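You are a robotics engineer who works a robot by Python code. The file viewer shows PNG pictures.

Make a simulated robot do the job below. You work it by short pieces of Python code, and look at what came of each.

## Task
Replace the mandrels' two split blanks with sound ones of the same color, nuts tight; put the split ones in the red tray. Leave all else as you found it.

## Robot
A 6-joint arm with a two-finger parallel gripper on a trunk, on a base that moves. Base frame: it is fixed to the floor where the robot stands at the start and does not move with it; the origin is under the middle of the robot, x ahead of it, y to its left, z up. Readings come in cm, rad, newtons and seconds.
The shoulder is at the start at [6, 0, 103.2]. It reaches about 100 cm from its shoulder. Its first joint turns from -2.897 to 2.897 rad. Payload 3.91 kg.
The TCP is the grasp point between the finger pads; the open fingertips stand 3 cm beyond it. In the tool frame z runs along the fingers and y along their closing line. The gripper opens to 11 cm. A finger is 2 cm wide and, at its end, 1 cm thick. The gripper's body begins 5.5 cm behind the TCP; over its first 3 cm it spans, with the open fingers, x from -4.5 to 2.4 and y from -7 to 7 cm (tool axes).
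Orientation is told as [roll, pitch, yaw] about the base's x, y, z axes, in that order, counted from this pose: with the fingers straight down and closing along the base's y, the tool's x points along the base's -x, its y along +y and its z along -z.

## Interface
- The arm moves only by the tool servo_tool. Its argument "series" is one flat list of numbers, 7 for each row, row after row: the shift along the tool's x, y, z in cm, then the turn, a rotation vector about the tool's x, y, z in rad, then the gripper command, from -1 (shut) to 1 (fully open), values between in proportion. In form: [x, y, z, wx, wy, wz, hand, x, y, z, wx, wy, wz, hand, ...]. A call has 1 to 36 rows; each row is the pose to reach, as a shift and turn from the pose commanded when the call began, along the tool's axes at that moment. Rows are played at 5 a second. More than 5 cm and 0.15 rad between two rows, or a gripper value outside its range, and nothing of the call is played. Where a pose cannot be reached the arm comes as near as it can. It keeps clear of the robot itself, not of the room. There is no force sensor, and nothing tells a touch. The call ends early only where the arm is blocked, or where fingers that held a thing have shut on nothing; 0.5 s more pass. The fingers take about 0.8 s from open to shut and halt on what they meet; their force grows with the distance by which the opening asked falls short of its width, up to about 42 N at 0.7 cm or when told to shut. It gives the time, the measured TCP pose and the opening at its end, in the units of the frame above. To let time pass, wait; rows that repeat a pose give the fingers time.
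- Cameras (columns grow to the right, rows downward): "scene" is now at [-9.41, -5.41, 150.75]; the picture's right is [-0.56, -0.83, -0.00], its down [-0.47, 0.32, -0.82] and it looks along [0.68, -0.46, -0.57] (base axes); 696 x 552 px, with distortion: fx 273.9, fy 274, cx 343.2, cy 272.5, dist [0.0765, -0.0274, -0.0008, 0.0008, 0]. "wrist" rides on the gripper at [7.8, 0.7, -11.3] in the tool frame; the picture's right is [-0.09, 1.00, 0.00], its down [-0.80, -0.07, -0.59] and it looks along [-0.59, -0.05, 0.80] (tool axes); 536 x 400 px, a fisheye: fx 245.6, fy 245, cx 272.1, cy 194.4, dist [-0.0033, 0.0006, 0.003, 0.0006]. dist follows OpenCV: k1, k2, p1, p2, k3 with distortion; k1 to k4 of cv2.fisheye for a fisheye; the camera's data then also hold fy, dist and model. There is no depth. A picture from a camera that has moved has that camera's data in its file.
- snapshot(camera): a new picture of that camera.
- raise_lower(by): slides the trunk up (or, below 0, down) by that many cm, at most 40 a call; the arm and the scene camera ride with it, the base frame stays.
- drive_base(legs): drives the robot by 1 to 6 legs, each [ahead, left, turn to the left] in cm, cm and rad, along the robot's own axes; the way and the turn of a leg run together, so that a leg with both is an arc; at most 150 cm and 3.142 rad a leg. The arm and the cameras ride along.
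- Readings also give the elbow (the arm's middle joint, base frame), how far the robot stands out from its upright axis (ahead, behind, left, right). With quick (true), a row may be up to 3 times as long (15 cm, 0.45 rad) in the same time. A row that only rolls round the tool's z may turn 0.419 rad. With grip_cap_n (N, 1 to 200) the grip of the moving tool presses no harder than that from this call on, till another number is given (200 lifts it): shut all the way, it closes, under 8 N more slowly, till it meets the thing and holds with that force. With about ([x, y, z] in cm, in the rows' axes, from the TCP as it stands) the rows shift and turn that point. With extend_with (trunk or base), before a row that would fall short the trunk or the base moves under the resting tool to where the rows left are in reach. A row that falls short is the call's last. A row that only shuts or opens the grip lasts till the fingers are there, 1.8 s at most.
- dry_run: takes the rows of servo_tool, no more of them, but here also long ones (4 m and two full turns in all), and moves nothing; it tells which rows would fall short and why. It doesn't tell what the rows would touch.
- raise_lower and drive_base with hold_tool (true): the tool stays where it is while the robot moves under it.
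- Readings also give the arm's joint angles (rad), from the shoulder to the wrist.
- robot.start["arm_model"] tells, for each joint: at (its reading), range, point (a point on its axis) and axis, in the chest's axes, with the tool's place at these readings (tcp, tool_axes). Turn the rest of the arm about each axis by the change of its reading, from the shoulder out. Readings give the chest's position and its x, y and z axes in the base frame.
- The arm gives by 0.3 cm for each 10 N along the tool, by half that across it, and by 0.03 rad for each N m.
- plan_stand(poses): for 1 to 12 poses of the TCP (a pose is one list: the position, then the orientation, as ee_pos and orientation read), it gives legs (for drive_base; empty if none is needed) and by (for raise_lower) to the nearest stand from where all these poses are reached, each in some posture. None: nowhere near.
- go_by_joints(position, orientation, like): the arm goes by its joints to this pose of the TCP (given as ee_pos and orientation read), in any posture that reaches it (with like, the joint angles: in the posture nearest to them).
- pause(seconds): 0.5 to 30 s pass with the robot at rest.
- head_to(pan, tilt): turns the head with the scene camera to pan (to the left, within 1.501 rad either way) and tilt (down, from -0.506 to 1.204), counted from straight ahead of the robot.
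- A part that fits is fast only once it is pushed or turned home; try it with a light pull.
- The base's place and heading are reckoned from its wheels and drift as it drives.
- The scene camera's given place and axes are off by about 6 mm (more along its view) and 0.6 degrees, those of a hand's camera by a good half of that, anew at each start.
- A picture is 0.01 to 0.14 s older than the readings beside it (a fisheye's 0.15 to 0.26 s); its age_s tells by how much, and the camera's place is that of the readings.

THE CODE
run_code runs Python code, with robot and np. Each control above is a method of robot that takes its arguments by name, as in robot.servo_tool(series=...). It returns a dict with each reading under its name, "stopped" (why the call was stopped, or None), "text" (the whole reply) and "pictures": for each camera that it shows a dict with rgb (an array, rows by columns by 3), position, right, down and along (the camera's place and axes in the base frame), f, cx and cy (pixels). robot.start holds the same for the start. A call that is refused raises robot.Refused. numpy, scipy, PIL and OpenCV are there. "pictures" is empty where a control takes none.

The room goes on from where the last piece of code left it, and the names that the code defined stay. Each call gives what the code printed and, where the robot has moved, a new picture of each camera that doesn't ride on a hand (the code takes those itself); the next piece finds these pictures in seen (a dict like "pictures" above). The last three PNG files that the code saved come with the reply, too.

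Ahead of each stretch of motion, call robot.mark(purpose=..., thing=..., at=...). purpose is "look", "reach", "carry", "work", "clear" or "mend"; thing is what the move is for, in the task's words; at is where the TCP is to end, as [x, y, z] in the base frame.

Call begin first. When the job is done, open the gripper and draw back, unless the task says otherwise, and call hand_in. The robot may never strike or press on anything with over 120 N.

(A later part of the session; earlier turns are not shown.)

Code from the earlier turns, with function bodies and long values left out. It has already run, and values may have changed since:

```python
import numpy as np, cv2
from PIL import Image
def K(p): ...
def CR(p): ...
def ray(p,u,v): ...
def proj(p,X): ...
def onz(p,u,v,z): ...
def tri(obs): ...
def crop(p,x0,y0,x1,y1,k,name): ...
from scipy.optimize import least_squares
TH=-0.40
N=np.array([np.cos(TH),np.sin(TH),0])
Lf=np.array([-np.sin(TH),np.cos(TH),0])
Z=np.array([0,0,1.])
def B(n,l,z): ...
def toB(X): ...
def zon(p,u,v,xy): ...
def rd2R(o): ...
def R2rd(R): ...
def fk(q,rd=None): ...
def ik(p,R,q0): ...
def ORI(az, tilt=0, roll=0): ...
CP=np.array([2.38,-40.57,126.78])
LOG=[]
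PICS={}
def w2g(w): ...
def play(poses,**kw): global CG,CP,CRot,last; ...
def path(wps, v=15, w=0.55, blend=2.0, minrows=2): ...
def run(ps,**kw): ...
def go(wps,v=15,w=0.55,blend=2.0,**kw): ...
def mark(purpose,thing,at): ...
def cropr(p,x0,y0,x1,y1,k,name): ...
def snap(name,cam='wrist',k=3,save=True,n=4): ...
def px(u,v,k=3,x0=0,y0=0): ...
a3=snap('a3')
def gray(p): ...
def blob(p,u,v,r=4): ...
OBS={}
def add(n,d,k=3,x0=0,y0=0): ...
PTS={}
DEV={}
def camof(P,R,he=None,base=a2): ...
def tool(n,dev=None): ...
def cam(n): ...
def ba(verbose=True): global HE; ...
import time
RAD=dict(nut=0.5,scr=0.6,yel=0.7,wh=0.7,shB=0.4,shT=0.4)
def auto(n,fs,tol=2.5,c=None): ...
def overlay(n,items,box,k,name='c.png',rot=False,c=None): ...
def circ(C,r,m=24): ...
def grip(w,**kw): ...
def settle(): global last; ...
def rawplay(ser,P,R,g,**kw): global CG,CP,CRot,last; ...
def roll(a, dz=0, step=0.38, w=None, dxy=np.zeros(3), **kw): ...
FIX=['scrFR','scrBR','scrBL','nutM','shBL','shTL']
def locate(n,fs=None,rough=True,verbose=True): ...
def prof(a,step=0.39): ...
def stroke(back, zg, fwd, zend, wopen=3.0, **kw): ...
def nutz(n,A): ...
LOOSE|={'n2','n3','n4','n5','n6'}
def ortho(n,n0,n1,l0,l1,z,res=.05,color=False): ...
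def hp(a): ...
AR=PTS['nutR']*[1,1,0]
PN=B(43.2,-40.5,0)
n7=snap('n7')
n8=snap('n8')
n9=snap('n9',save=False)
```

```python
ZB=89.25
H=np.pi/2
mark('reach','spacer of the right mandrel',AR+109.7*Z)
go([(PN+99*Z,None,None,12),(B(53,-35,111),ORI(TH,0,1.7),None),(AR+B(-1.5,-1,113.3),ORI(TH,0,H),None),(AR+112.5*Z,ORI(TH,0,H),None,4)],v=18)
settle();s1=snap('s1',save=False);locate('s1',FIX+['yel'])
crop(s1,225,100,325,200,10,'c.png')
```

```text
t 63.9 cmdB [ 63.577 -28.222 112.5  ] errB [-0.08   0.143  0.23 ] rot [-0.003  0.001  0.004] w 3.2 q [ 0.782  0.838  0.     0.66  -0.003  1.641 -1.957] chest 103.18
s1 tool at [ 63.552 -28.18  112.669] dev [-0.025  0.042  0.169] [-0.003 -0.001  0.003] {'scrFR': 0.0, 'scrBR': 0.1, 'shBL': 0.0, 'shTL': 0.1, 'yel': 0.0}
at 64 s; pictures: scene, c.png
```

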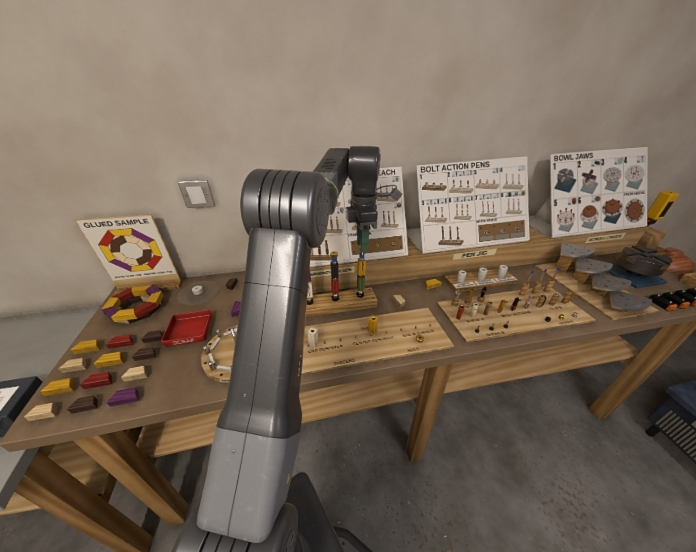

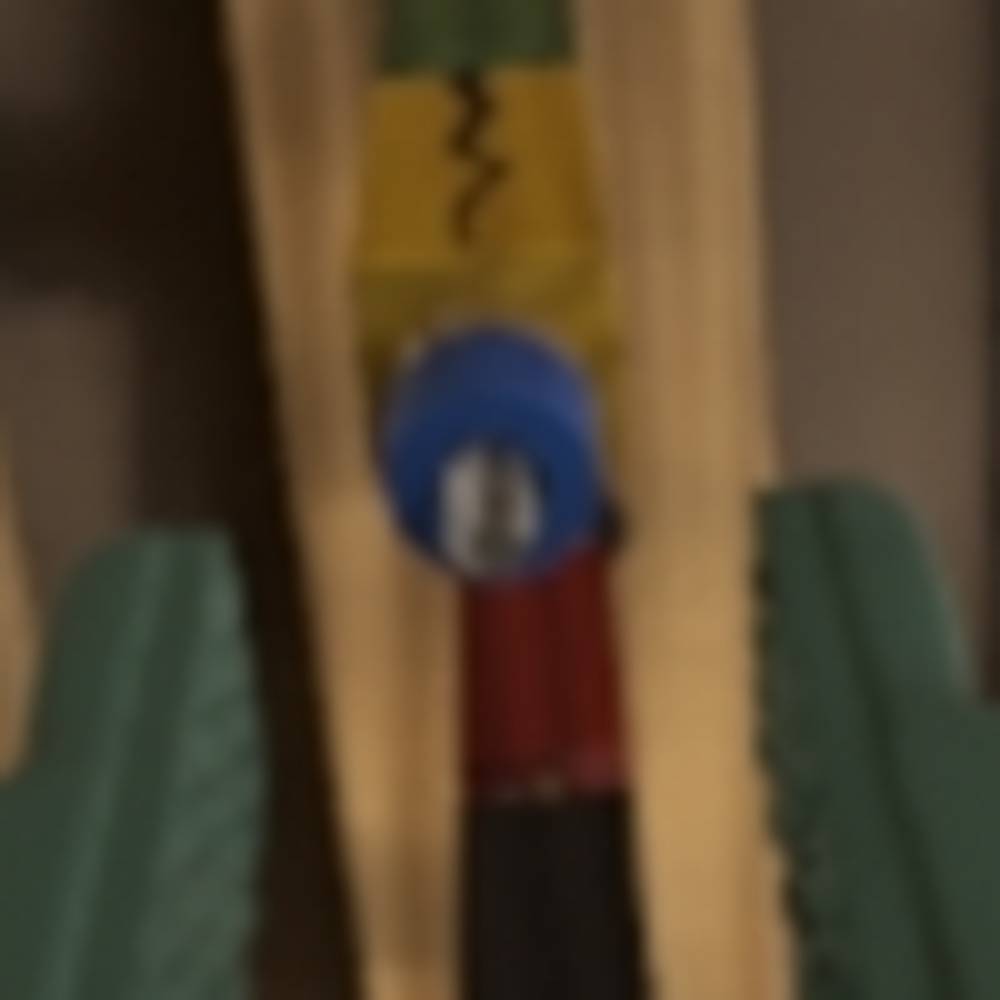

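```python
c=cam('s1')
for nm,(u,v),r_ in [('sp far top',(495,585),-.72),('sp near bot',(487,324),.72),('blank top',(485,258),.95),('blank bot',(478,72),.95),('rod far',(492,575),-.2),('rod near base',(490,442),.31)]:
    print(nm,toB(zon(c,*px(u,v,10,225,100),AR-Lf*r_)))
go([(AR+109.8*Z,None,2.7)],v=5)
grip(0,grip_cap_n=20)
s2=snap('s2',save=False);locate('s2',FIX+['yel'])
mark('carry','spacer of the right mandrel',B(43.2,-21.5,92.5))
go([(AR+113.2*Z,None,None)],v=5)
s3=snap('s3',save=False);locate('s3',FIX+['yel'])
def side(ns,box=(225,110,325,210),k=7,name='c.png'):
    x0,y0,x1,y1=box
    Image.fromarray(np.hstack([cv2.resize(PICS[n]['rgb'][y0:y1,x0:x1],None,fx=k,fy=k,interpolation=cv2.INTER_CUBIC) for n in ns])).save(name)
side(['s2','s3'])
```

```text
sp far top [ 63.602 -27.504 107.852]
sp near bot [ 63.536 -28.939 106.215]
blank top [ 63.53  -29.169 105.354]
blank bot [ 63.588 -29.173  99.934]
rod far [ 63.585 -28.023 108.67 ]
rod near base [ 63.552 -28.53  107.53 ]
t 65.7 cmdB [ 63.577 -28.222 109.8  ] errB [0.038 0.019 0.15 ] rot [-0.001  0.002  0.004] w 2.91 q [ 0.784  0.848  0.     0.717 -0.003  1.576 -1.957] chest 103.18
t 67.5 cmdB [ 63.577 -28.222 109.8  ] errB [0.022 0.056 0.1  ] rot [ 0.001 -0.003  0.004] w 1.52 q [ 0.784  0.846  0.     0.721  0.     1.569 -1.958] chest 103.18
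s2 tool at [ 63.537 -28.207 109.865] dev [-0.04   0.015  0.065] [-0.001  0.001  0.002] {'scrFR': 0.2, 'scrBR': 0.1, 'shBL': 0.1, 'shTL': 0.0, 'yel': 0.2}
t 69.0 cmdB [ 63.577 -28.222 113.2  ] errB [-0.03  -0.053  0.03 ] rot [-0.001 -0.003  0.004] w 1.51 q [ 0.785  0.838  0.     0.644  0.     1.653 -1.958] chest 103.18
s3 tool at [ 63.559 -28.26  113.079] dev [-0.018 -0.037 -0.121] [-0.003 -0.002  0.004] {'scrFR': 0.0, 'scrBR': 0.1, 'shBL': 0.1, 'shTL': 0.1, 'yel': 0.0}
at 69 s; pictures: scene, c.png
```

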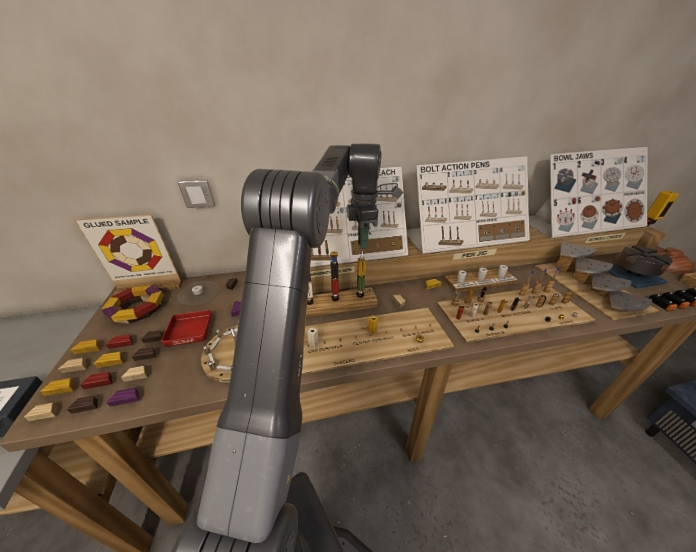

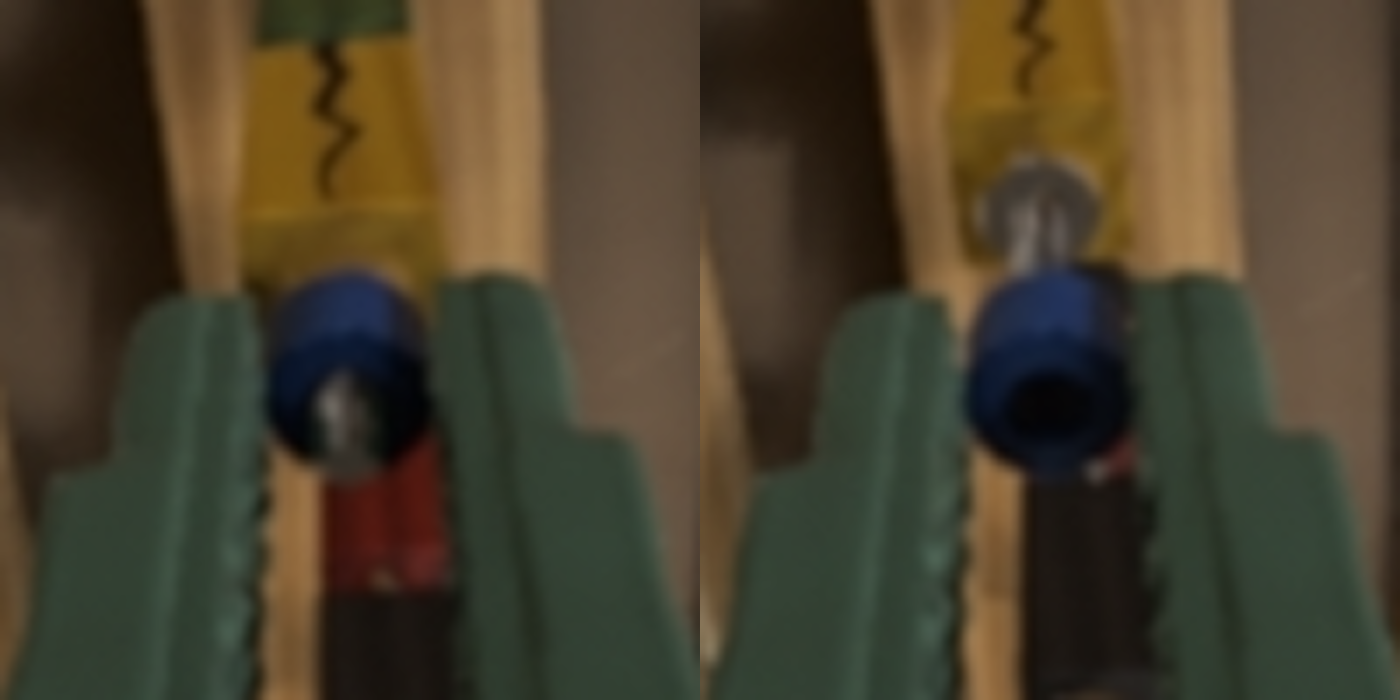

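```python
PS=B(43.2,-21,0)
mark('carry','spacer of the right mandrel',PS+92.7*Z)
go([(B(56,-25.5,112),None,None),(PS+B(1,0,99),None,None),(PS+94.2*Z,None,None,12),(PS+92.68*Z,None,None,3.5)],v=18,blend=1.5)
s4=snap('s4',save=False)
mark('clear','spacer of the right mandrel',CP)
grip(2.7,grip_cap_n=200)
s5=snap('s5');side(['s4','s5'])
```

```text
t 72.7 cmdB [ 43.2  -21.    92.68] errB [0.106 0.105 0.04 ] rot [-0.001 -0.003  0.004] w 1.51 q [ 0.803  0.607  0.     1.707  0.     0.822 -1.976] chest 103.21
t 73.4 cmdB [ 43.2  -21.    92.68] errB [-0.067  0.205  0.01 ] rot [ 0.001 -0.002  0.004] w 2.71 q [ 0.803  0.609  0.     1.707  0.     0.822 -1.977] chest 103.21
at 73 s; pictures: scene, s5.png, c.png
```

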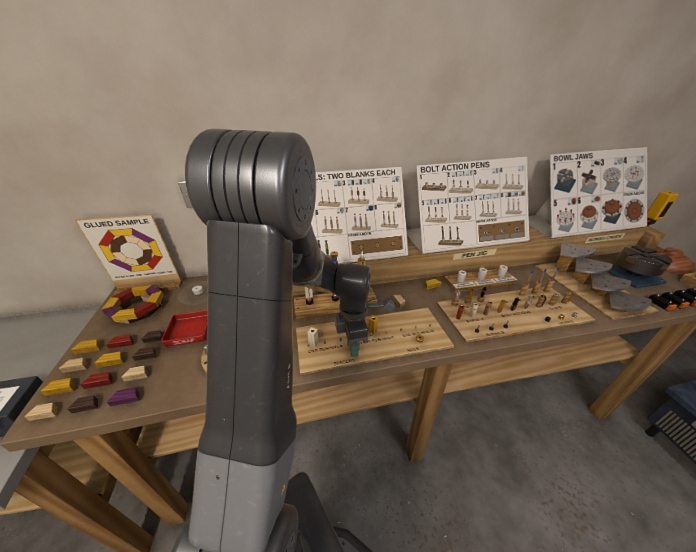

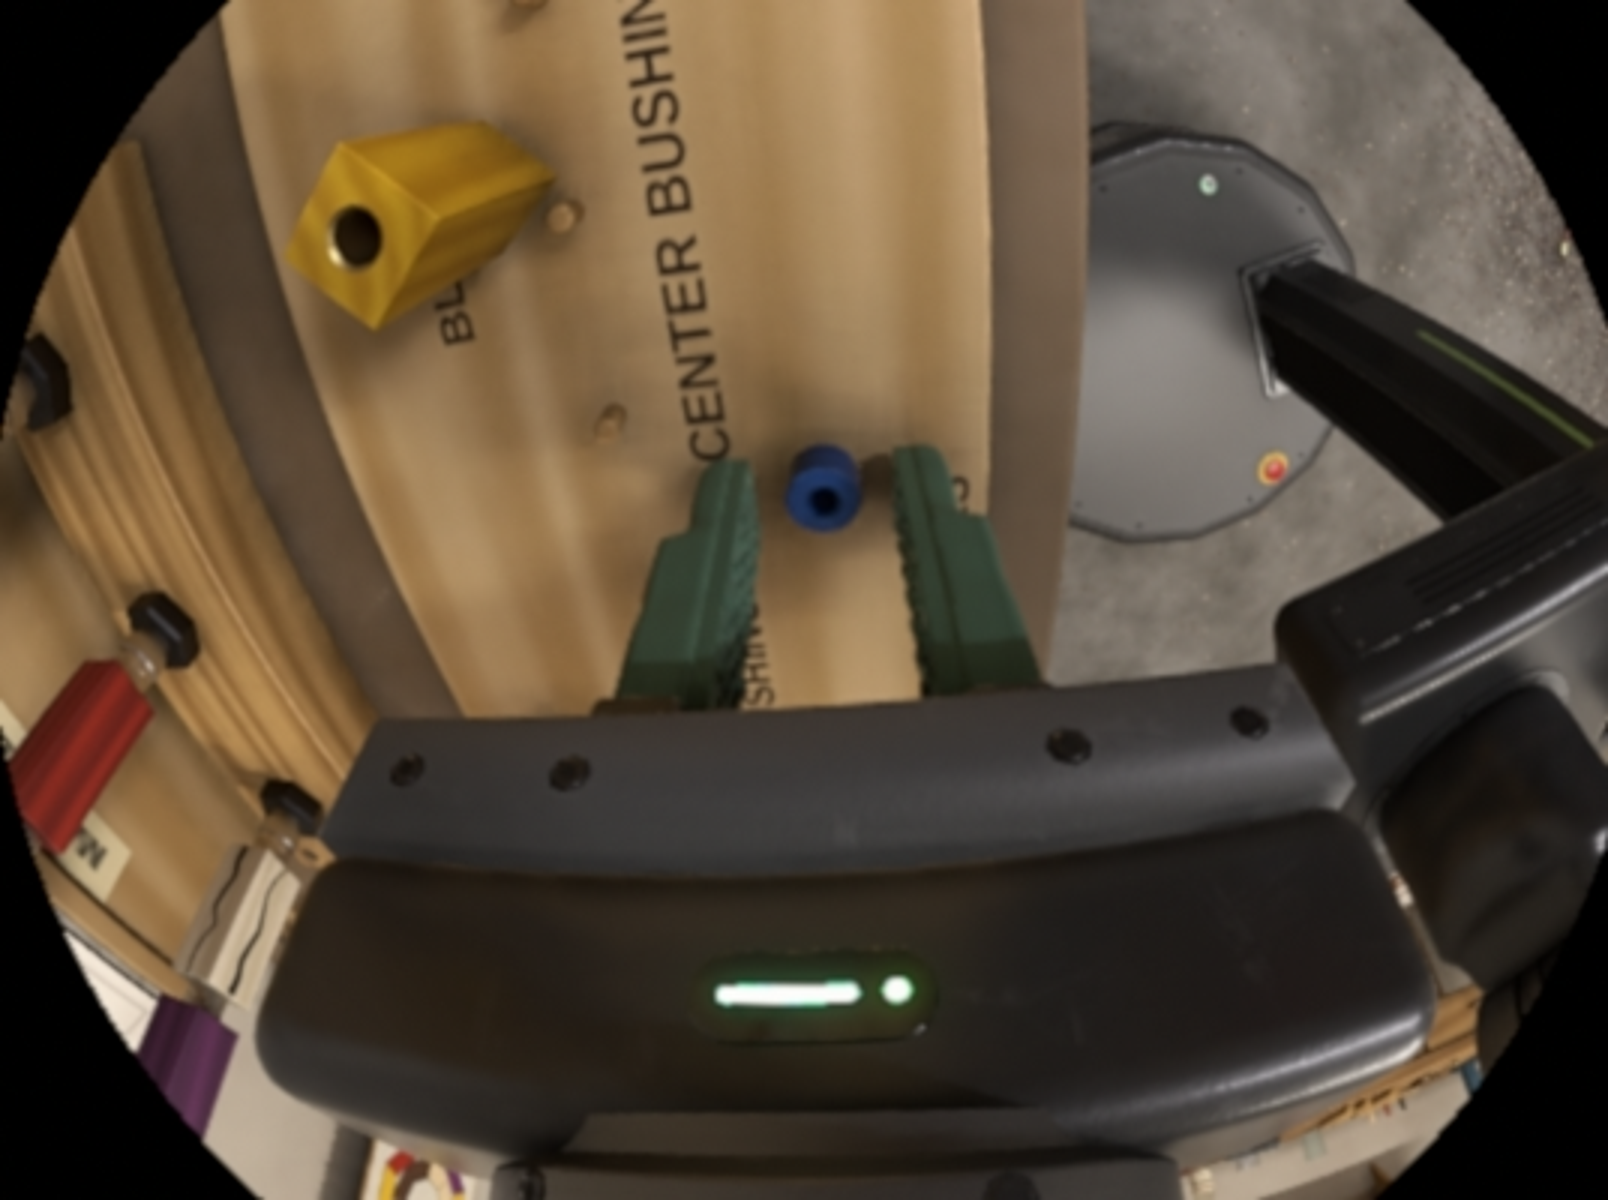

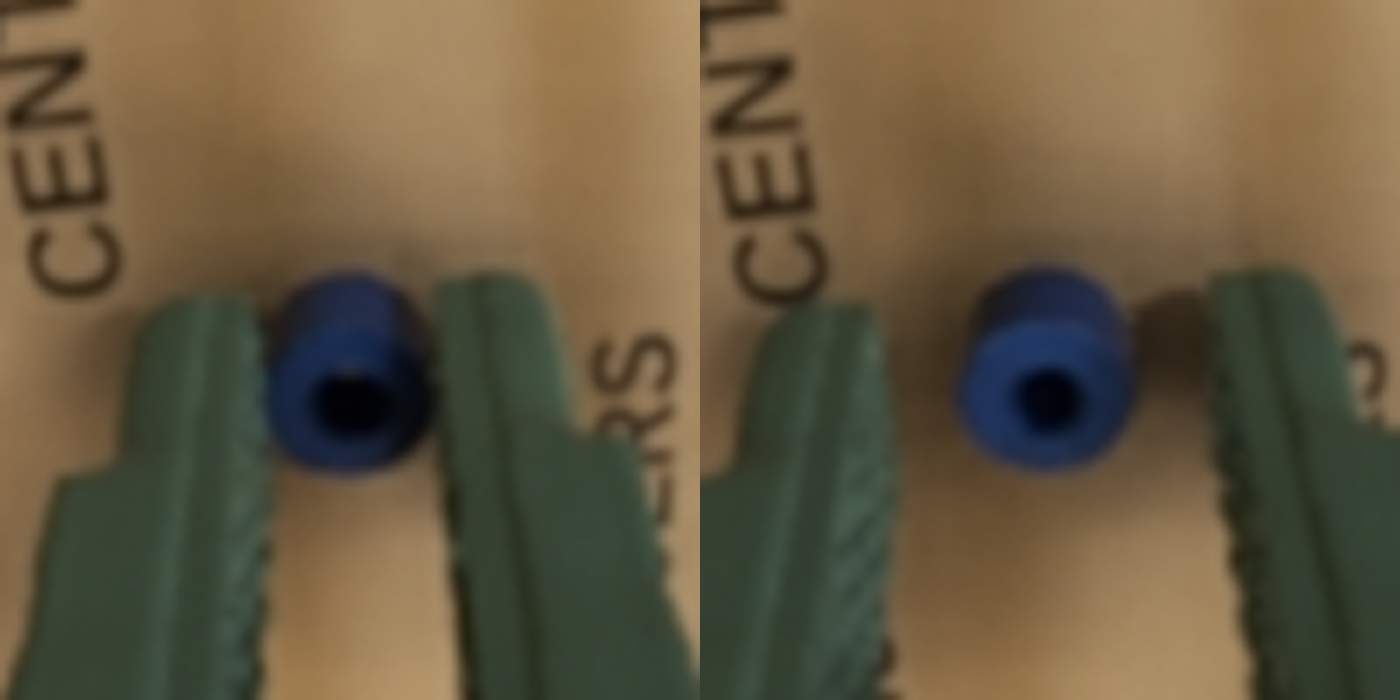

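```python
PATCH={}
def fmask(n):
    # pixels hidden by the gripper
    p=PICS[n]
    if 'mask' in p: return p['mask']
    m=np.zeros((400,536),np.uint8);c=camof(np.zeros(3),np.eye(3));w=p['rd']['width']/2
    cv2.fillPoly(m,[np.array([[112,232],[445,214],[490,400],[80,400]])],1)
    for sg in (-1,1):
        for (ya,yb,za,zb) in [(w-.05,w+1.35,-5.5,3.1),(w,w+2.1,-5.5,0.8)]:
            uv=proj(c,[[x,sg*y,z] for x in (-1.15,1.15) for y in (ya,yb) for z in (za,zb)]);cv2.fillConvexPoly(m,cv2.convexHull(uv.round().astype(np.int32)),1)
    yy,xx=np.mgrid[:400,:536];m[np.hypot(xx-272,yy-194)>268]=1;m[:2]=1;m[:,:2]=1;m[:,-2:]=1
    p['mask']=m;return m
def samp(n,X,e1,e2,h,res,c=None):
    a=np.arange(-h,h+1)*res;G=X+a[None,:,None]*e1+a[:,None,None]*e2
    uv=proj(c or cam(n),G.reshape(-1,3)).reshape(2*h+1,2*h+1,2).astype(np.float32)
    J=np.array([uv[h,h+1]-uv[h,h],uv[h+1,h]-uv[h,h]]);sv=np.linalg.svd(J)[1]
    p=PICS[n]
    if 'g' not in p: p['g']=gray(p)
    return cv2.remap(p['g'],uv[...,0],uv[...,1],cv2.INTER_CUBIC),cv2.remap(fmask(n),uv[...,0],uv[...,1],cv2.INTER_NEAREST,borderValue=1),1/np.sqrt(sv[0]*sv[1]),sv[0]/sv[1]
def pmatch(n,f,sr=10,thr=.85,c=None):
    ref,e1,e2,res=PATCH[f];h=14
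    o,d=ray(cam(ref),*OBS[(ref,f)][:2]);X=o+d*((PTS[f]-o)@d)
    b,mb,sb,an=samp(n,X,e1,e2,h+sr,res,c)
    if mb[sr-2:-sr+2 or None,sr-2:-sr+2 or None].any() or an>3.2: return None
    a,ma,sa,_=samp(ref,X,e1,e2,h+sr,res)
    if max(sa,sb)>4.2: return None
    if sa<sb: a=cv2.GaussianBlur(a,(0,0),max(.3,.9*np.sqrt(sb**2-sa**2)))
    else: b=cv2.GaussianBlur(b,(0,0),max(.3,.9*np.sqrt(sa**2-sb**2)))
    m=cv2.matchTemplate(b,a[sr:-sr,sr:-sr],cv2.TM_CCOEFF_NORMED);j,i=np.unravel_index(m.argmax(),m.shape)
    if m.max()<thr or min(i,j)==0 or max(i,j)==2*sr: return None
    gx=np.array([m[j,i+1]-m[j,i-1],m[j+1,i]-m[j-1,i]])/2;hxy=(m[j+1,i+1]+m[j-1,i-1]-m[j+1,i-1]-m[j-1,i+1])/4
    Hh=np.array([[m[j,i+1]+m[j,i-1]-2*m[j,i],hxy],[hxy,m[j+1,i]+m[j-1,i]-2*m[j,i]]]);dd=-np.linalg.solve(Hh,gx)
    if np.abs(dd).max()>1.2: return None
    return tuple(proj(c or cam(n),X+res*((i-sr+dd[0])*e1+(j-sr+dd[1])*e2))[0])
def newpatch(f,ref,X,e1=None,e2=None,res=.05):
    e1=N if e1 is None else e1;e2=Lf if e2 is None else e2
    if samp(ref,X,e1,e2,15,res)[1].any(): return
    PTS[f]=np.array(X,float);PATCH[f]=(ref,e1,e2,res);OBS[(ref,f)]=tuple(proj(cam(ref),X)[0])+(.2,)
def loc(n,blobs=None,verbose=True,keep=True):
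    blobs=FIX if blobs is None else blobs
    DEV.setdefault(n,np.zeros(6))
    for it in range(2):
        c=cam(n);ob={}
        for f in PATCH:
            if PATCH[f][0]==n: continue
            uv=pmatch(n,f,12 if it==0 else 5,c=c)
            if uv: ob[f]=uv
        for f in blobs:
            u,v=proj(c,PTS[f])[0]
            if not(6<u<530 and 6<v<394) or fmask(n)[int(v)-4:int(v)+5,int(u)-4:int(u)+5].any(): continue
            rad=RAD.get(f[:3],0.6)*245/np.linalg.norm(PTS[f]-c['position'])
            with np.errstate(all='ignore'): u2,v2=blob(PICS[n],u,v,max(3.5,rad))
            if np.hypot(u2-u,v2-v)<(4 if it==0 else 1): ob[f]=(u2,v2)
        if len(ob)<3: print(n,'too few marks',list(ob));return
        X=np.array([PTS[f] for f in ob]);U=np.array(list(ob.values()))
        o=least_squares(lambda d:np.r_[d/np.r_[.15,.15,.2,.005,.005,.01],((proj(camof(*tool(n,d)),X)-U)/.25).ravel()],DEV[n],loss='soft_l1' if it==0 else 'cauchy',f_scale=2)
        DEV[n]=o.x
    e=np.linalg.norm(proj(cam(n),X)-U,axis=1)
    if keep:
        for f,ee in zip(ob,e):
            if ee<.9: OBS[(n,f)]=tuple(ob[f])+(0.25,)
            else: OBS.pop((n,f),None)
    if verbose: print(n,'tool at',toB(tool(n)[0]),'dev',toB(o.x[:3]),toB(o.x[3:]),'marks',(e<.9).sum(),'/',len(e),'med',np.median(e).round(2))
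ZB=89.17
for l in np.arange(-45.6,-8.5,1.5):
    if -36.8<l<-33.6 or -21.8<l<-18.3: continue
    newpatch('t%.0f'%(-l*10),'a1',B(45.55,l,ZB),res=.06)
for l in (-15.6,-17,-18.4,-19.9,-36.6,-38.3): newpatch('u%.0f'%(-l*10),'a1',B(40.3,l,ZB),res=.06)
for l in (-26,-27.7,-29.3): newpatch('v%.0f'%(-l*10),'b4',B(51,l,ZB),res=.06)
ks=list(PATCH)
for n in ['a2','a3','b4','n1','n3','s1','s2','s3','n8','n9','s4','s5']: loc(n,FIX+['yel','wh'])
crop(PICS['n9'],170,40,290,240,6,'c.png')
```

```text
a2 tool at [ 54.986 -26.54  114.049] dev [-0.014 -0.04   0.049] [0.    0.002 0.   ] marks 9 / 9 med 0.14
a3 tool at [ 61.332 -27.664 114.186] dev [ 0.032  0.036 -0.014] [-0.002 -0.004 -0.   ] marks 26 / 26 med 0.2
b4 tool at [ 62.802 -28.123 113.689] dev [ 0.002 -0.023  0.089] [ 0.001  0.003 -0.001] marks 10 / 10 med 0.16
n1 tool at [ 63.601 -28.214 110.944] dev [ 0.002  0.003 -0.006] [0.003 0.    0.001] marks 11 / 12 med 0.22
n3 tool at [ 63.608 -28.182 111.235] dev [ 0.009  0.035 -0.215] [-0.002  0.008 -0.002] marks 18 / 18 med 0.22
s1 tool at [ 63.679 -28.127 112.631] dev [0.102 0.096 0.131] [-0.005  0.006  0.002] marks 27 / 27 med 0.2
s2 tool at [ 63.664 -28.165 109.83 ] dev [0.087 0.058 0.03 ] [-0.002  0.009  0.003] marks 25 / 26 med 0.18
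s3 tool at [ 63.649 -28.214 113.036] dev [ 0.072  0.008 -0.164] [-0.004  0.003  0.003] marks 27 / 27 med 0.16
n8 tool at [ 43.134 -40.393  92.295] dev [-0.066  0.107  0.095] [-0.001  0.002 -0.002] marks 3 / 4 med 0.2
n9 tool at [ 43.108 -40.486  92.055] dev [-0.092  0.014 -0.145] [-0.003  0.005 -0.002] marks 4 / 4 med 0.23
s4 tool at [ 43.115 -20.808  92.687] dev [-0.085  0.192  0.007] [-0.001 -0.     0.003] marks 6 / 6 med 0.11
s5 tool at [ 43.209 -20.825  92.547] dev [ 0.009  0.175 -0.133] [-0.002  0.     0.001] marks 6 / 6 med 0.08
at 73 s; pictures: c.png
```

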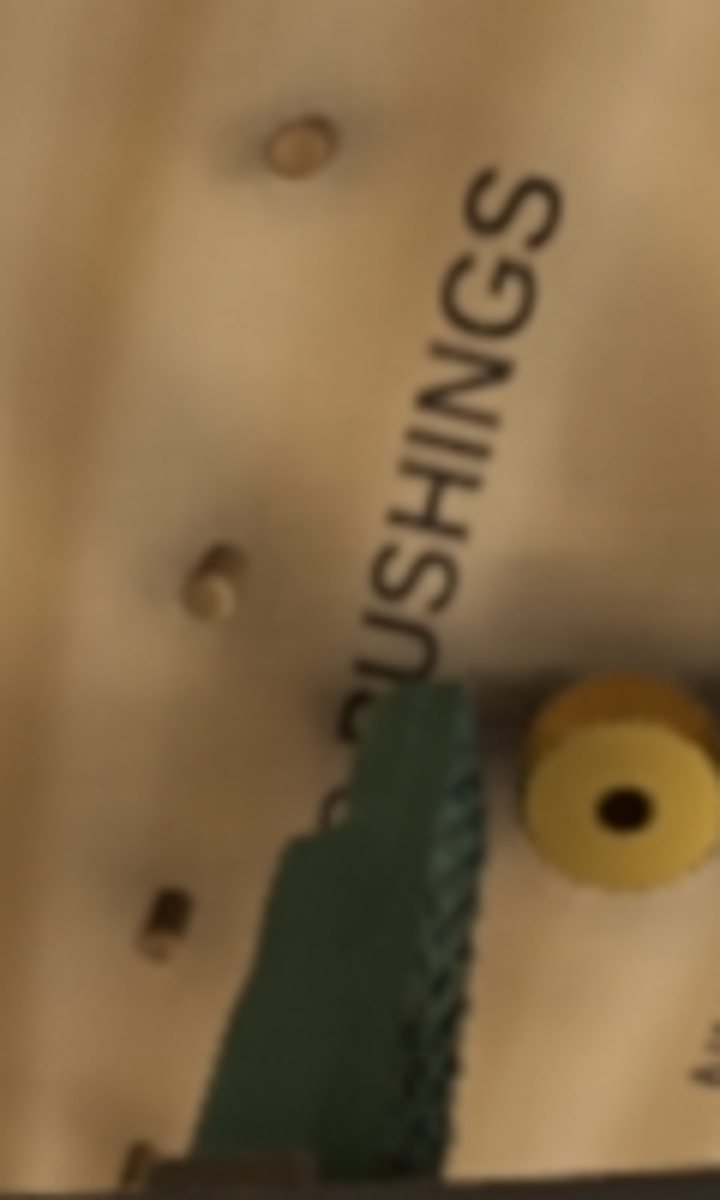

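```python
loc('n7',FIX)
LOOSE|={'s1','s2','s3','n7','n8','n9','s4','s5'}
t0=time.time();ba(False);print(time.time()-t0)
for n in DEV: print(n,toB(DEV[n][:3]),toB(DEV[n][3:]))
print([(f,round(PTS[f][2],2)) for f in PATCH])
for f in ['nutR','nutM','nutL','yel','wh','scrFR','scrBR','scrBL']: print(f,toB(PTS[f]))
ZB=float(np.median([PTS[f][2] for f in PATCH]));print(ZB)
c=cam('n9')
for nm,top,bot in [('p9',(297,152),(311,141)),('p8',(209,597),(224,566)),('p7',(158,943),(173,905))]:
    b=onz(c,*px(*bot,6,170,40),ZB);print(nm,toB(b),toB(zon(c,*px(*top,6,170,40),b)),toB(onz(c,*px(*top,6,170,40),ZB+.9)))
c=cam('s5')
for nm,top in [('p5',(562,217)),('p4',(607,430))]: print(nm,toB(onz(c,*px(*top),ZB+.9)))
```

```text
n7 tool at [ 43.02  -40.453  94.029] dev [-0.18   0.047  0.029] [-0.003  0.006 -0.003] marks 5 / 5 med 0.19
HE [  7.932   0.572 -11.236  -0.487  -0.532   1.595] sd [0.069 0.062 0.302 0.002 0.002 0.004] rms 0.44880021371648915
2.4009859561920166
a1 [ 0.007  0.001 -0.029] [-0.002 -0.     0.   ]
a2 [-0.001 -0.038  0.048] [0.    0.002 0.001]
a3 [ 0.014  0.043 -0.031] [-0.001 -0.006 -0.001]
a4 [-0.073 -0.019  0.07 ] [0.001 0.001 0.025]
b4 [-0.018 -0.009  0.045] [ 0.001  0.002 -0.001]
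n1 [ 0.002 -0.002 -0.   ] [ 0.003 -0.     0.002]
n2 [ 0.046 -0.012 -0.08 ] [-0.003  0.    -0.03 ]
n3 [ 0.003  0.004 -0.23 ] [-0.001  0.008 -0.   ]
n4 [ 0.071 -0.036 -0.312] [-0.004  0.003 -0.016]
n5 [-0.029  0.031 -0.266] [ 0.001  0.007 -0.013]
n6 [ 0.034 -0.022 -0.058] [ 0.001  0.003 -0.066]
s1 [-0.003  0.047  0.171] [-0.003  0.001  0.002]
s2 [0.003 0.016 0.065] [-0.001  0.005  0.003]
s3 [-0.04  -0.042 -0.124] [-0.003 -0.002  0.003]
n8 [-0.001  0.019  0.115] [ 0.002 -0.001  0.001]
n9 [-0.012 -0.073 -0.063] [-0.005  0.004  0.001]
s4 [-0.041  0.136  0.041] [-0.005 -0.001  0.001]
s5 [ 0.066  0.122 -0.104] [-0.006  0.002 -0.001]
n7 [-0.112 -0.048  0.043] [-0.002  0.003  0.001]
[('t456', np.float64(89.19)), ('t441', np.float64(89.14)), ('t426', np.float64(89.15)), ('t411', np.float64(89.18)), ('t396', np.float64(89.15)), ('t381', np.float64(89.17)), ('t336', np.float64(89.19)), ('t321', np.float64(89.17)), ('t306', np.float64(89.2)), ('t291', np.float64(89.16)), ('t276', np.float64(89.15)), ('t261', np.float64(89.17)), ('t246', np.float64(89.18)), ('t231', np.float64(89.14)), ('t171', np.float64(89.18)), ('t156', np.float64(89.17)), ('t141', np.float64(89.19)), ('t126', np.float64(89.15)), ('t111', np.float64(89.17)), ('t96', np.float64(89.17)), ('u156', np.float64(89.12)), ('u170', np.float64(89.14)), ('u184', np.float64(89.14)), ('u199', np.float64(89.16)), ('u366', np.float64(89.11)), ('u383', np.float64(89.09)), ('v260', np.float64(89.23)), ('v277', np.float64(89.17)), ('v293', np.float64(89.09))]
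nutR [ 63.565 -28.217 109.104]
nutM [ 63.517 -19.706 109.101]
nutL [ 63.456 -11.183 109.087]
yel [ 49.288 -28.413  94.282]
wh [ 48.098 -10.632  94.305]
scrFR [ 61.437 -32.134  91.304]
scrBR [ 65.866 -32.1    91.35 ]
scrBL [65.741 -7.312 91.391]
89.1658164336399
p9 [ 47.912 -45.98   89.166] [ 47.895 -45.962  89.907] [ 47.869 -45.987  90.066]
p8 [ 47.864 -41.375  89.166] [ 47.838 -41.367  89.947] [ 47.819 -41.426  90.066]
p7 [ 47.82  -36.775  89.166] [ 47.821 -36.775  89.938] [ 47.801 -36.883  90.066]
p5 [ 47.604 -27.547  90.066]
p4 [ 47.627 -22.971  90.066]
at 73 s; pictures: none, as the robot has not moved
```

```python
AR=PTS['nutR']*[1,1,0];AL=PTS['nutL']*[1,1,0]
cropr(a3,506,145,536,190,16,'icon.png')
mark('reach','end bushing of the right mandrel',AR+108.55*Z)
go([(PS+99*Z,None,None,12),(B(54,-25,111),None,None),(AR+B(-1.3,.4,113.3),None,None),(AR+112.2*Z,None,2.5,7),(AR+108.5*Z,None,None,6)],v=18,blend=1.5)
grip(0,grip_cap_n=20)
e1=snap('e1',save=False);loc('e1',FIX+['yel'])
mark('carry','end bushing of the right mandrel',B(47.82,-36.78,92.75))
go([(AR+113.3*Z,None,None)],v=6)
e2=snap('e2',save=False);loc('e2',FIX+['yel'])
side(['e1','e2'])
```

```text
t 77.7 cmdB [ 63.565 -28.217 108.5  ] errB [-0.058  0.142 -0.05 ] rot [-0.001  0.002  0.003] w 2.38 q [ 0.784  0.855  0.     0.745  0.     1.543 -1.958] chest 103.16
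t 79.1 cmdB [ 63.565 -28.217 108.5  ] errB [-0.074  0.102 -0.02 ] rot [-0.001  0.002  0.003] w 1.33 q [ 0.784  0.853  0.     0.745  0.     1.541 -1.958] chest 103.16
e1 tool at [ 63.606 -28.206 108.572] dev [0.041 0.011 0.072] [0.    0.001 0.003] marks 26 / 26 med 0.08
t 80.6 cmdB [ 63.565 -28.217 113.3  ] errB [ 0.12  -0.022  0.04 ] rot [-0.     0.002  0.003] w 1.33 q [ 0.784  0.843  0.     0.63   0.     1.669 -1.958] chest 103.16
e2 tool at [ 63.591 -28.25  113.23 ] dev [ 0.026 -0.033 -0.07 ] [-0.     0.001  0.003] marks 26 / 26 med 0.11
at 81 s; pictures: scene, icon.png, c.png
```

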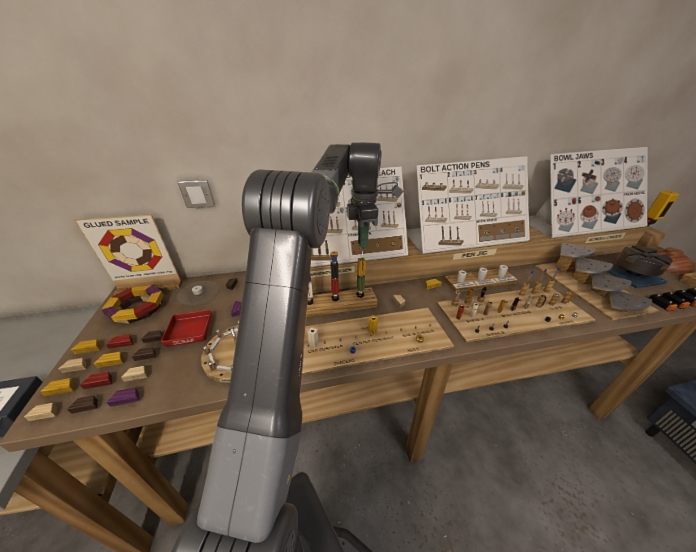

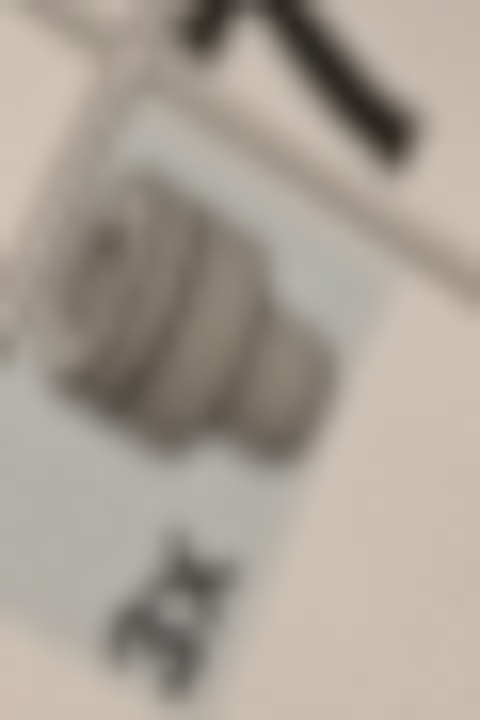

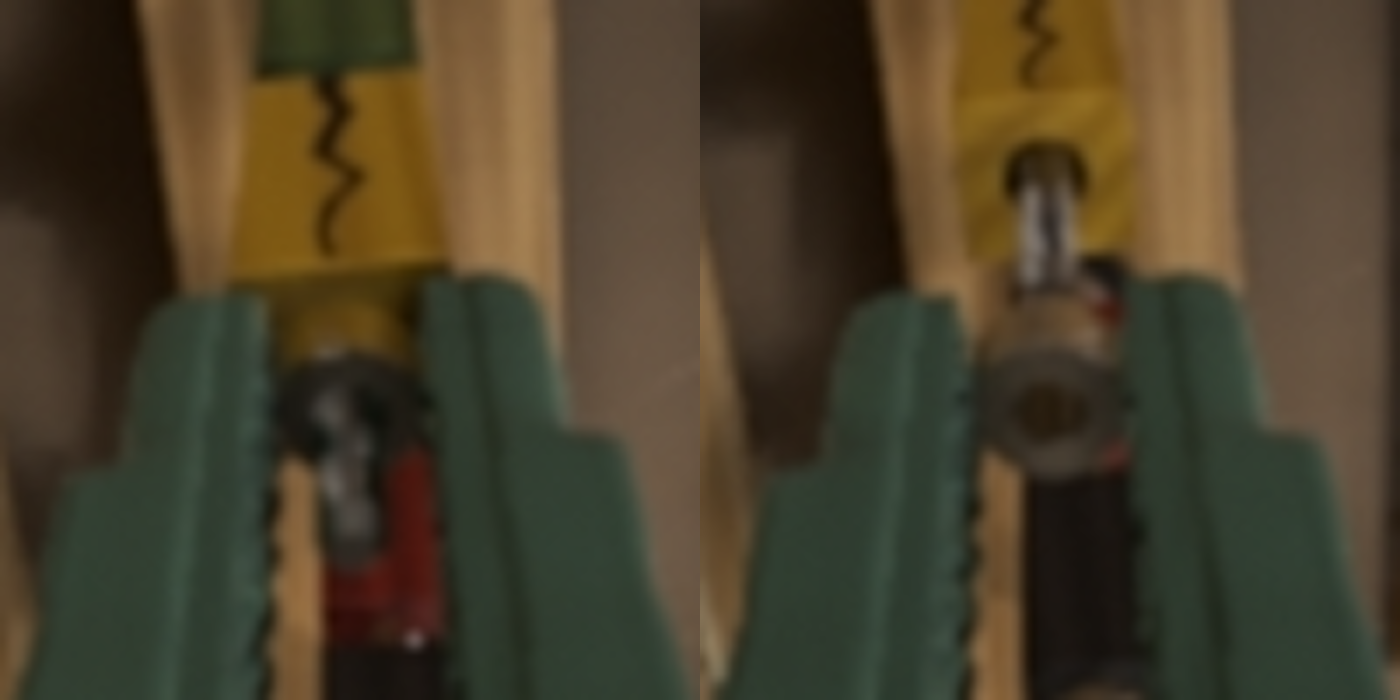

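```python
P7=B(47.82,-36.78,0)
go([(B(57,-32,112),None,None),(P7+B(.8,.4,99.5),None,None),(P7+95.5*Z,None,None,12),(P7+94.1*Z,None,None,4)],v=18,blend=1.5)
settle();e3=snap('e3',save=False);loc('e3')
P,R=tool('e3')
overlay('e3',[circ(P7+(ZB+.8)*Z,.225,12),circ(P7+ZB*Z,.225,12),circ(B(47.85,-41.37,ZB+.8),.225,12),circ(B(47.85,-41.37,ZB),.225,12),circ(P+R@[0,0,2.25],.7),circ(P+R@[0,0,3.65],.42)],(235,70,315,190),9)
```

```text
t 83.3 cmdB [ 47.82 -36.78  94.1 ] errB [-0.215  0.092  0.   ] rot [-0.     0.002  0.003] w 1.33 q [ 1.033  0.812  0.     1.258  0.     1.072 -2.208] chest 103.08
e3 tool at [ 47.761 -36.841  94.119] dev [-0.059 -0.061  0.019] [0.001 0.005 0.005] marks 6 / 6 med 0.24
at 84 s; pictures: scene, c.png
```

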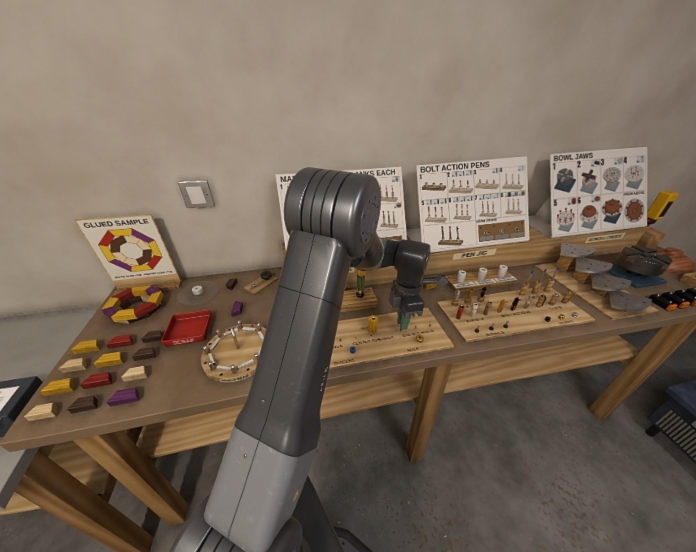

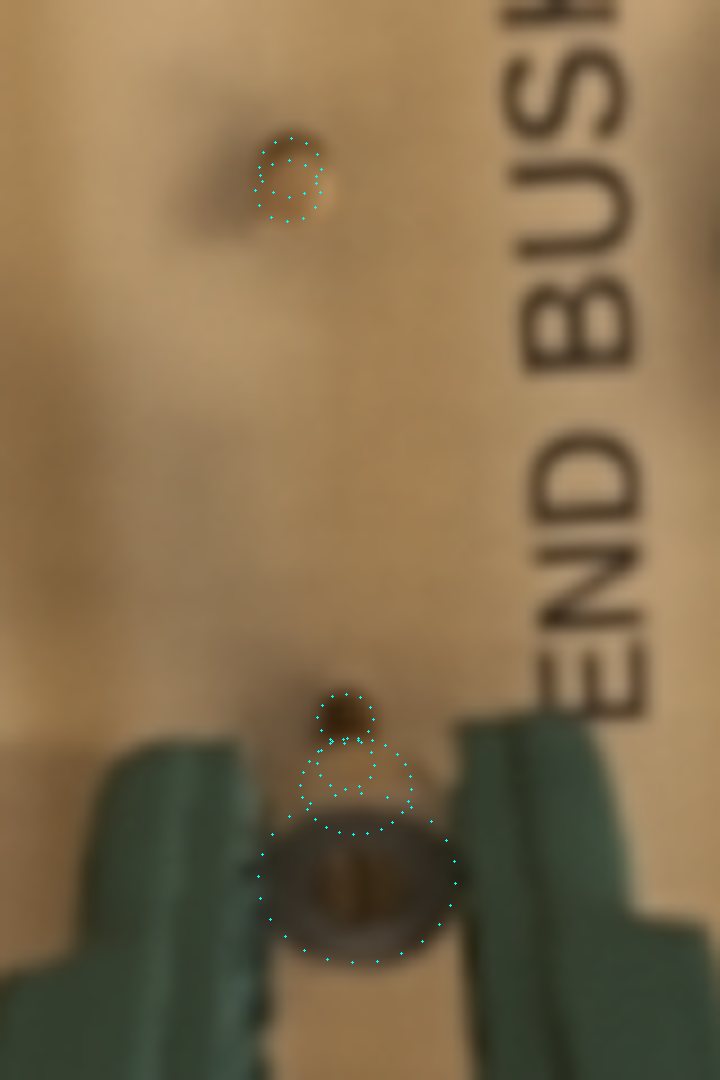

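```python
go([(P7+B(.06,.03,93.7),None,None),(P7+B(.06,.03,92.85),None,None)],v=2.5,blend=.2)
e4=snap('e4',save=False);loc('e4')
side(['e3','e4'])
```

```text
t 85.7 cmdB [ 47.88 -36.75  92.85] errB [-0.04   0.096  0.12 ] rot [-0.     0.004  0.003] w 1.33 q [ 1.03   0.831  0.     1.264 -0.002  1.049 -2.204] chest 103.08
e4 tool at [ 47.8   -36.784  92.922] dev [-0.08  -0.034  0.072] [-0.     0.     0.008] marks 4 / 4 med 0.14
at 86 s; pictures: scene, c.png
```

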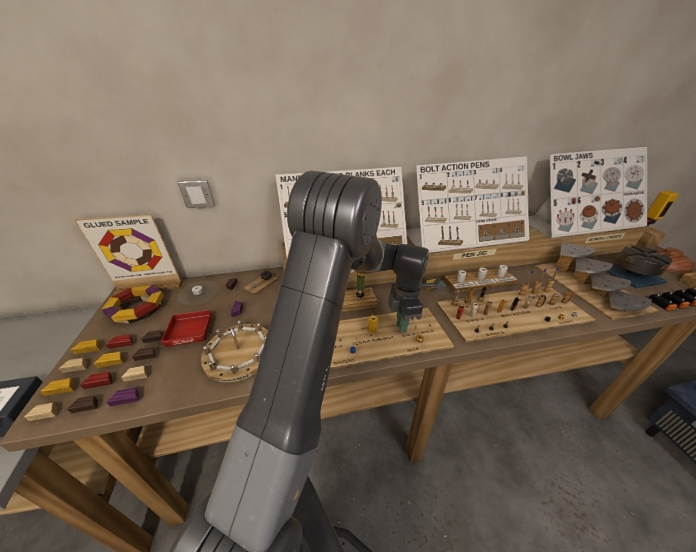

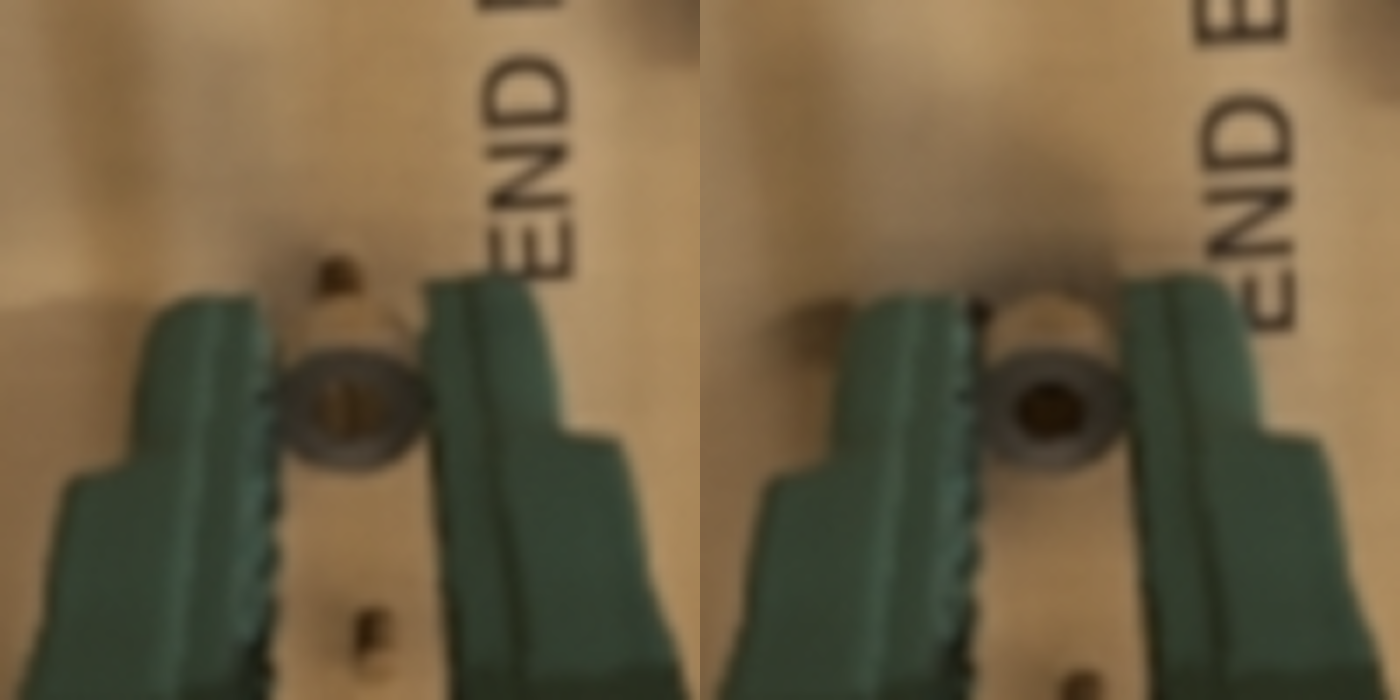

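```python
mark('clear','end bushing of the right mandrel',CP)
grip(2.6,grip_cap_n=200)
e5=snap('e5',save=False);loc('e5');side(['e4','e5'],name='c2.png',k=5)
T=dict(BR=[('a1',1379,568),('a2',1479,388),('a4',118,318),('n1',139,452)],BL=[('a1',1466,564),('a2',1558,393),('a4',37,354),('n1',66,497)],FR=[('a1',1419,448),('a2',1530,251),('a4',153,461),('n1',196,586)],FL=[('a1',1505,458),('a4',83,476),('n1',128,605)])
for k,v in T.items():
    X,e=tri([(cam(n),*px(a,b)) for n,a,b in v]);print(k,toB(X),e)
crop(seen['scene'],130,270,290,390,8,'c.png')
```

```text
t 86.5 cmdB [ 47.88 -36.75  92.85] errB [-0.074  0.049  0.15 ] rot [ 0.002 -0.002  0.002] w 2.63 q [ 1.033  0.829  0.     1.267  0.003  1.04  -2.21 ] chest 103.08
e5 tool at [ 47.86  -36.843  92.825] dev [-0.02  -0.093 -0.025] [0.002 0.002 0.004] marks 5 / 5 med 0.27
BR [67.252 19.    90.065] [0.8, 0.9, 0.71, 0.96]
BL [67.158 30.24  90.522] [0.71, 0.2, 0.5, 0.38]
FR [56.409 19.592 89.892] [0.45, 0.26, 0.24, 0.29]
FL [56.54  30.197 90.29 ] [0.12, 0.12, 0.24]
at 87 s; pictures: scene, c2.png, c.png
```

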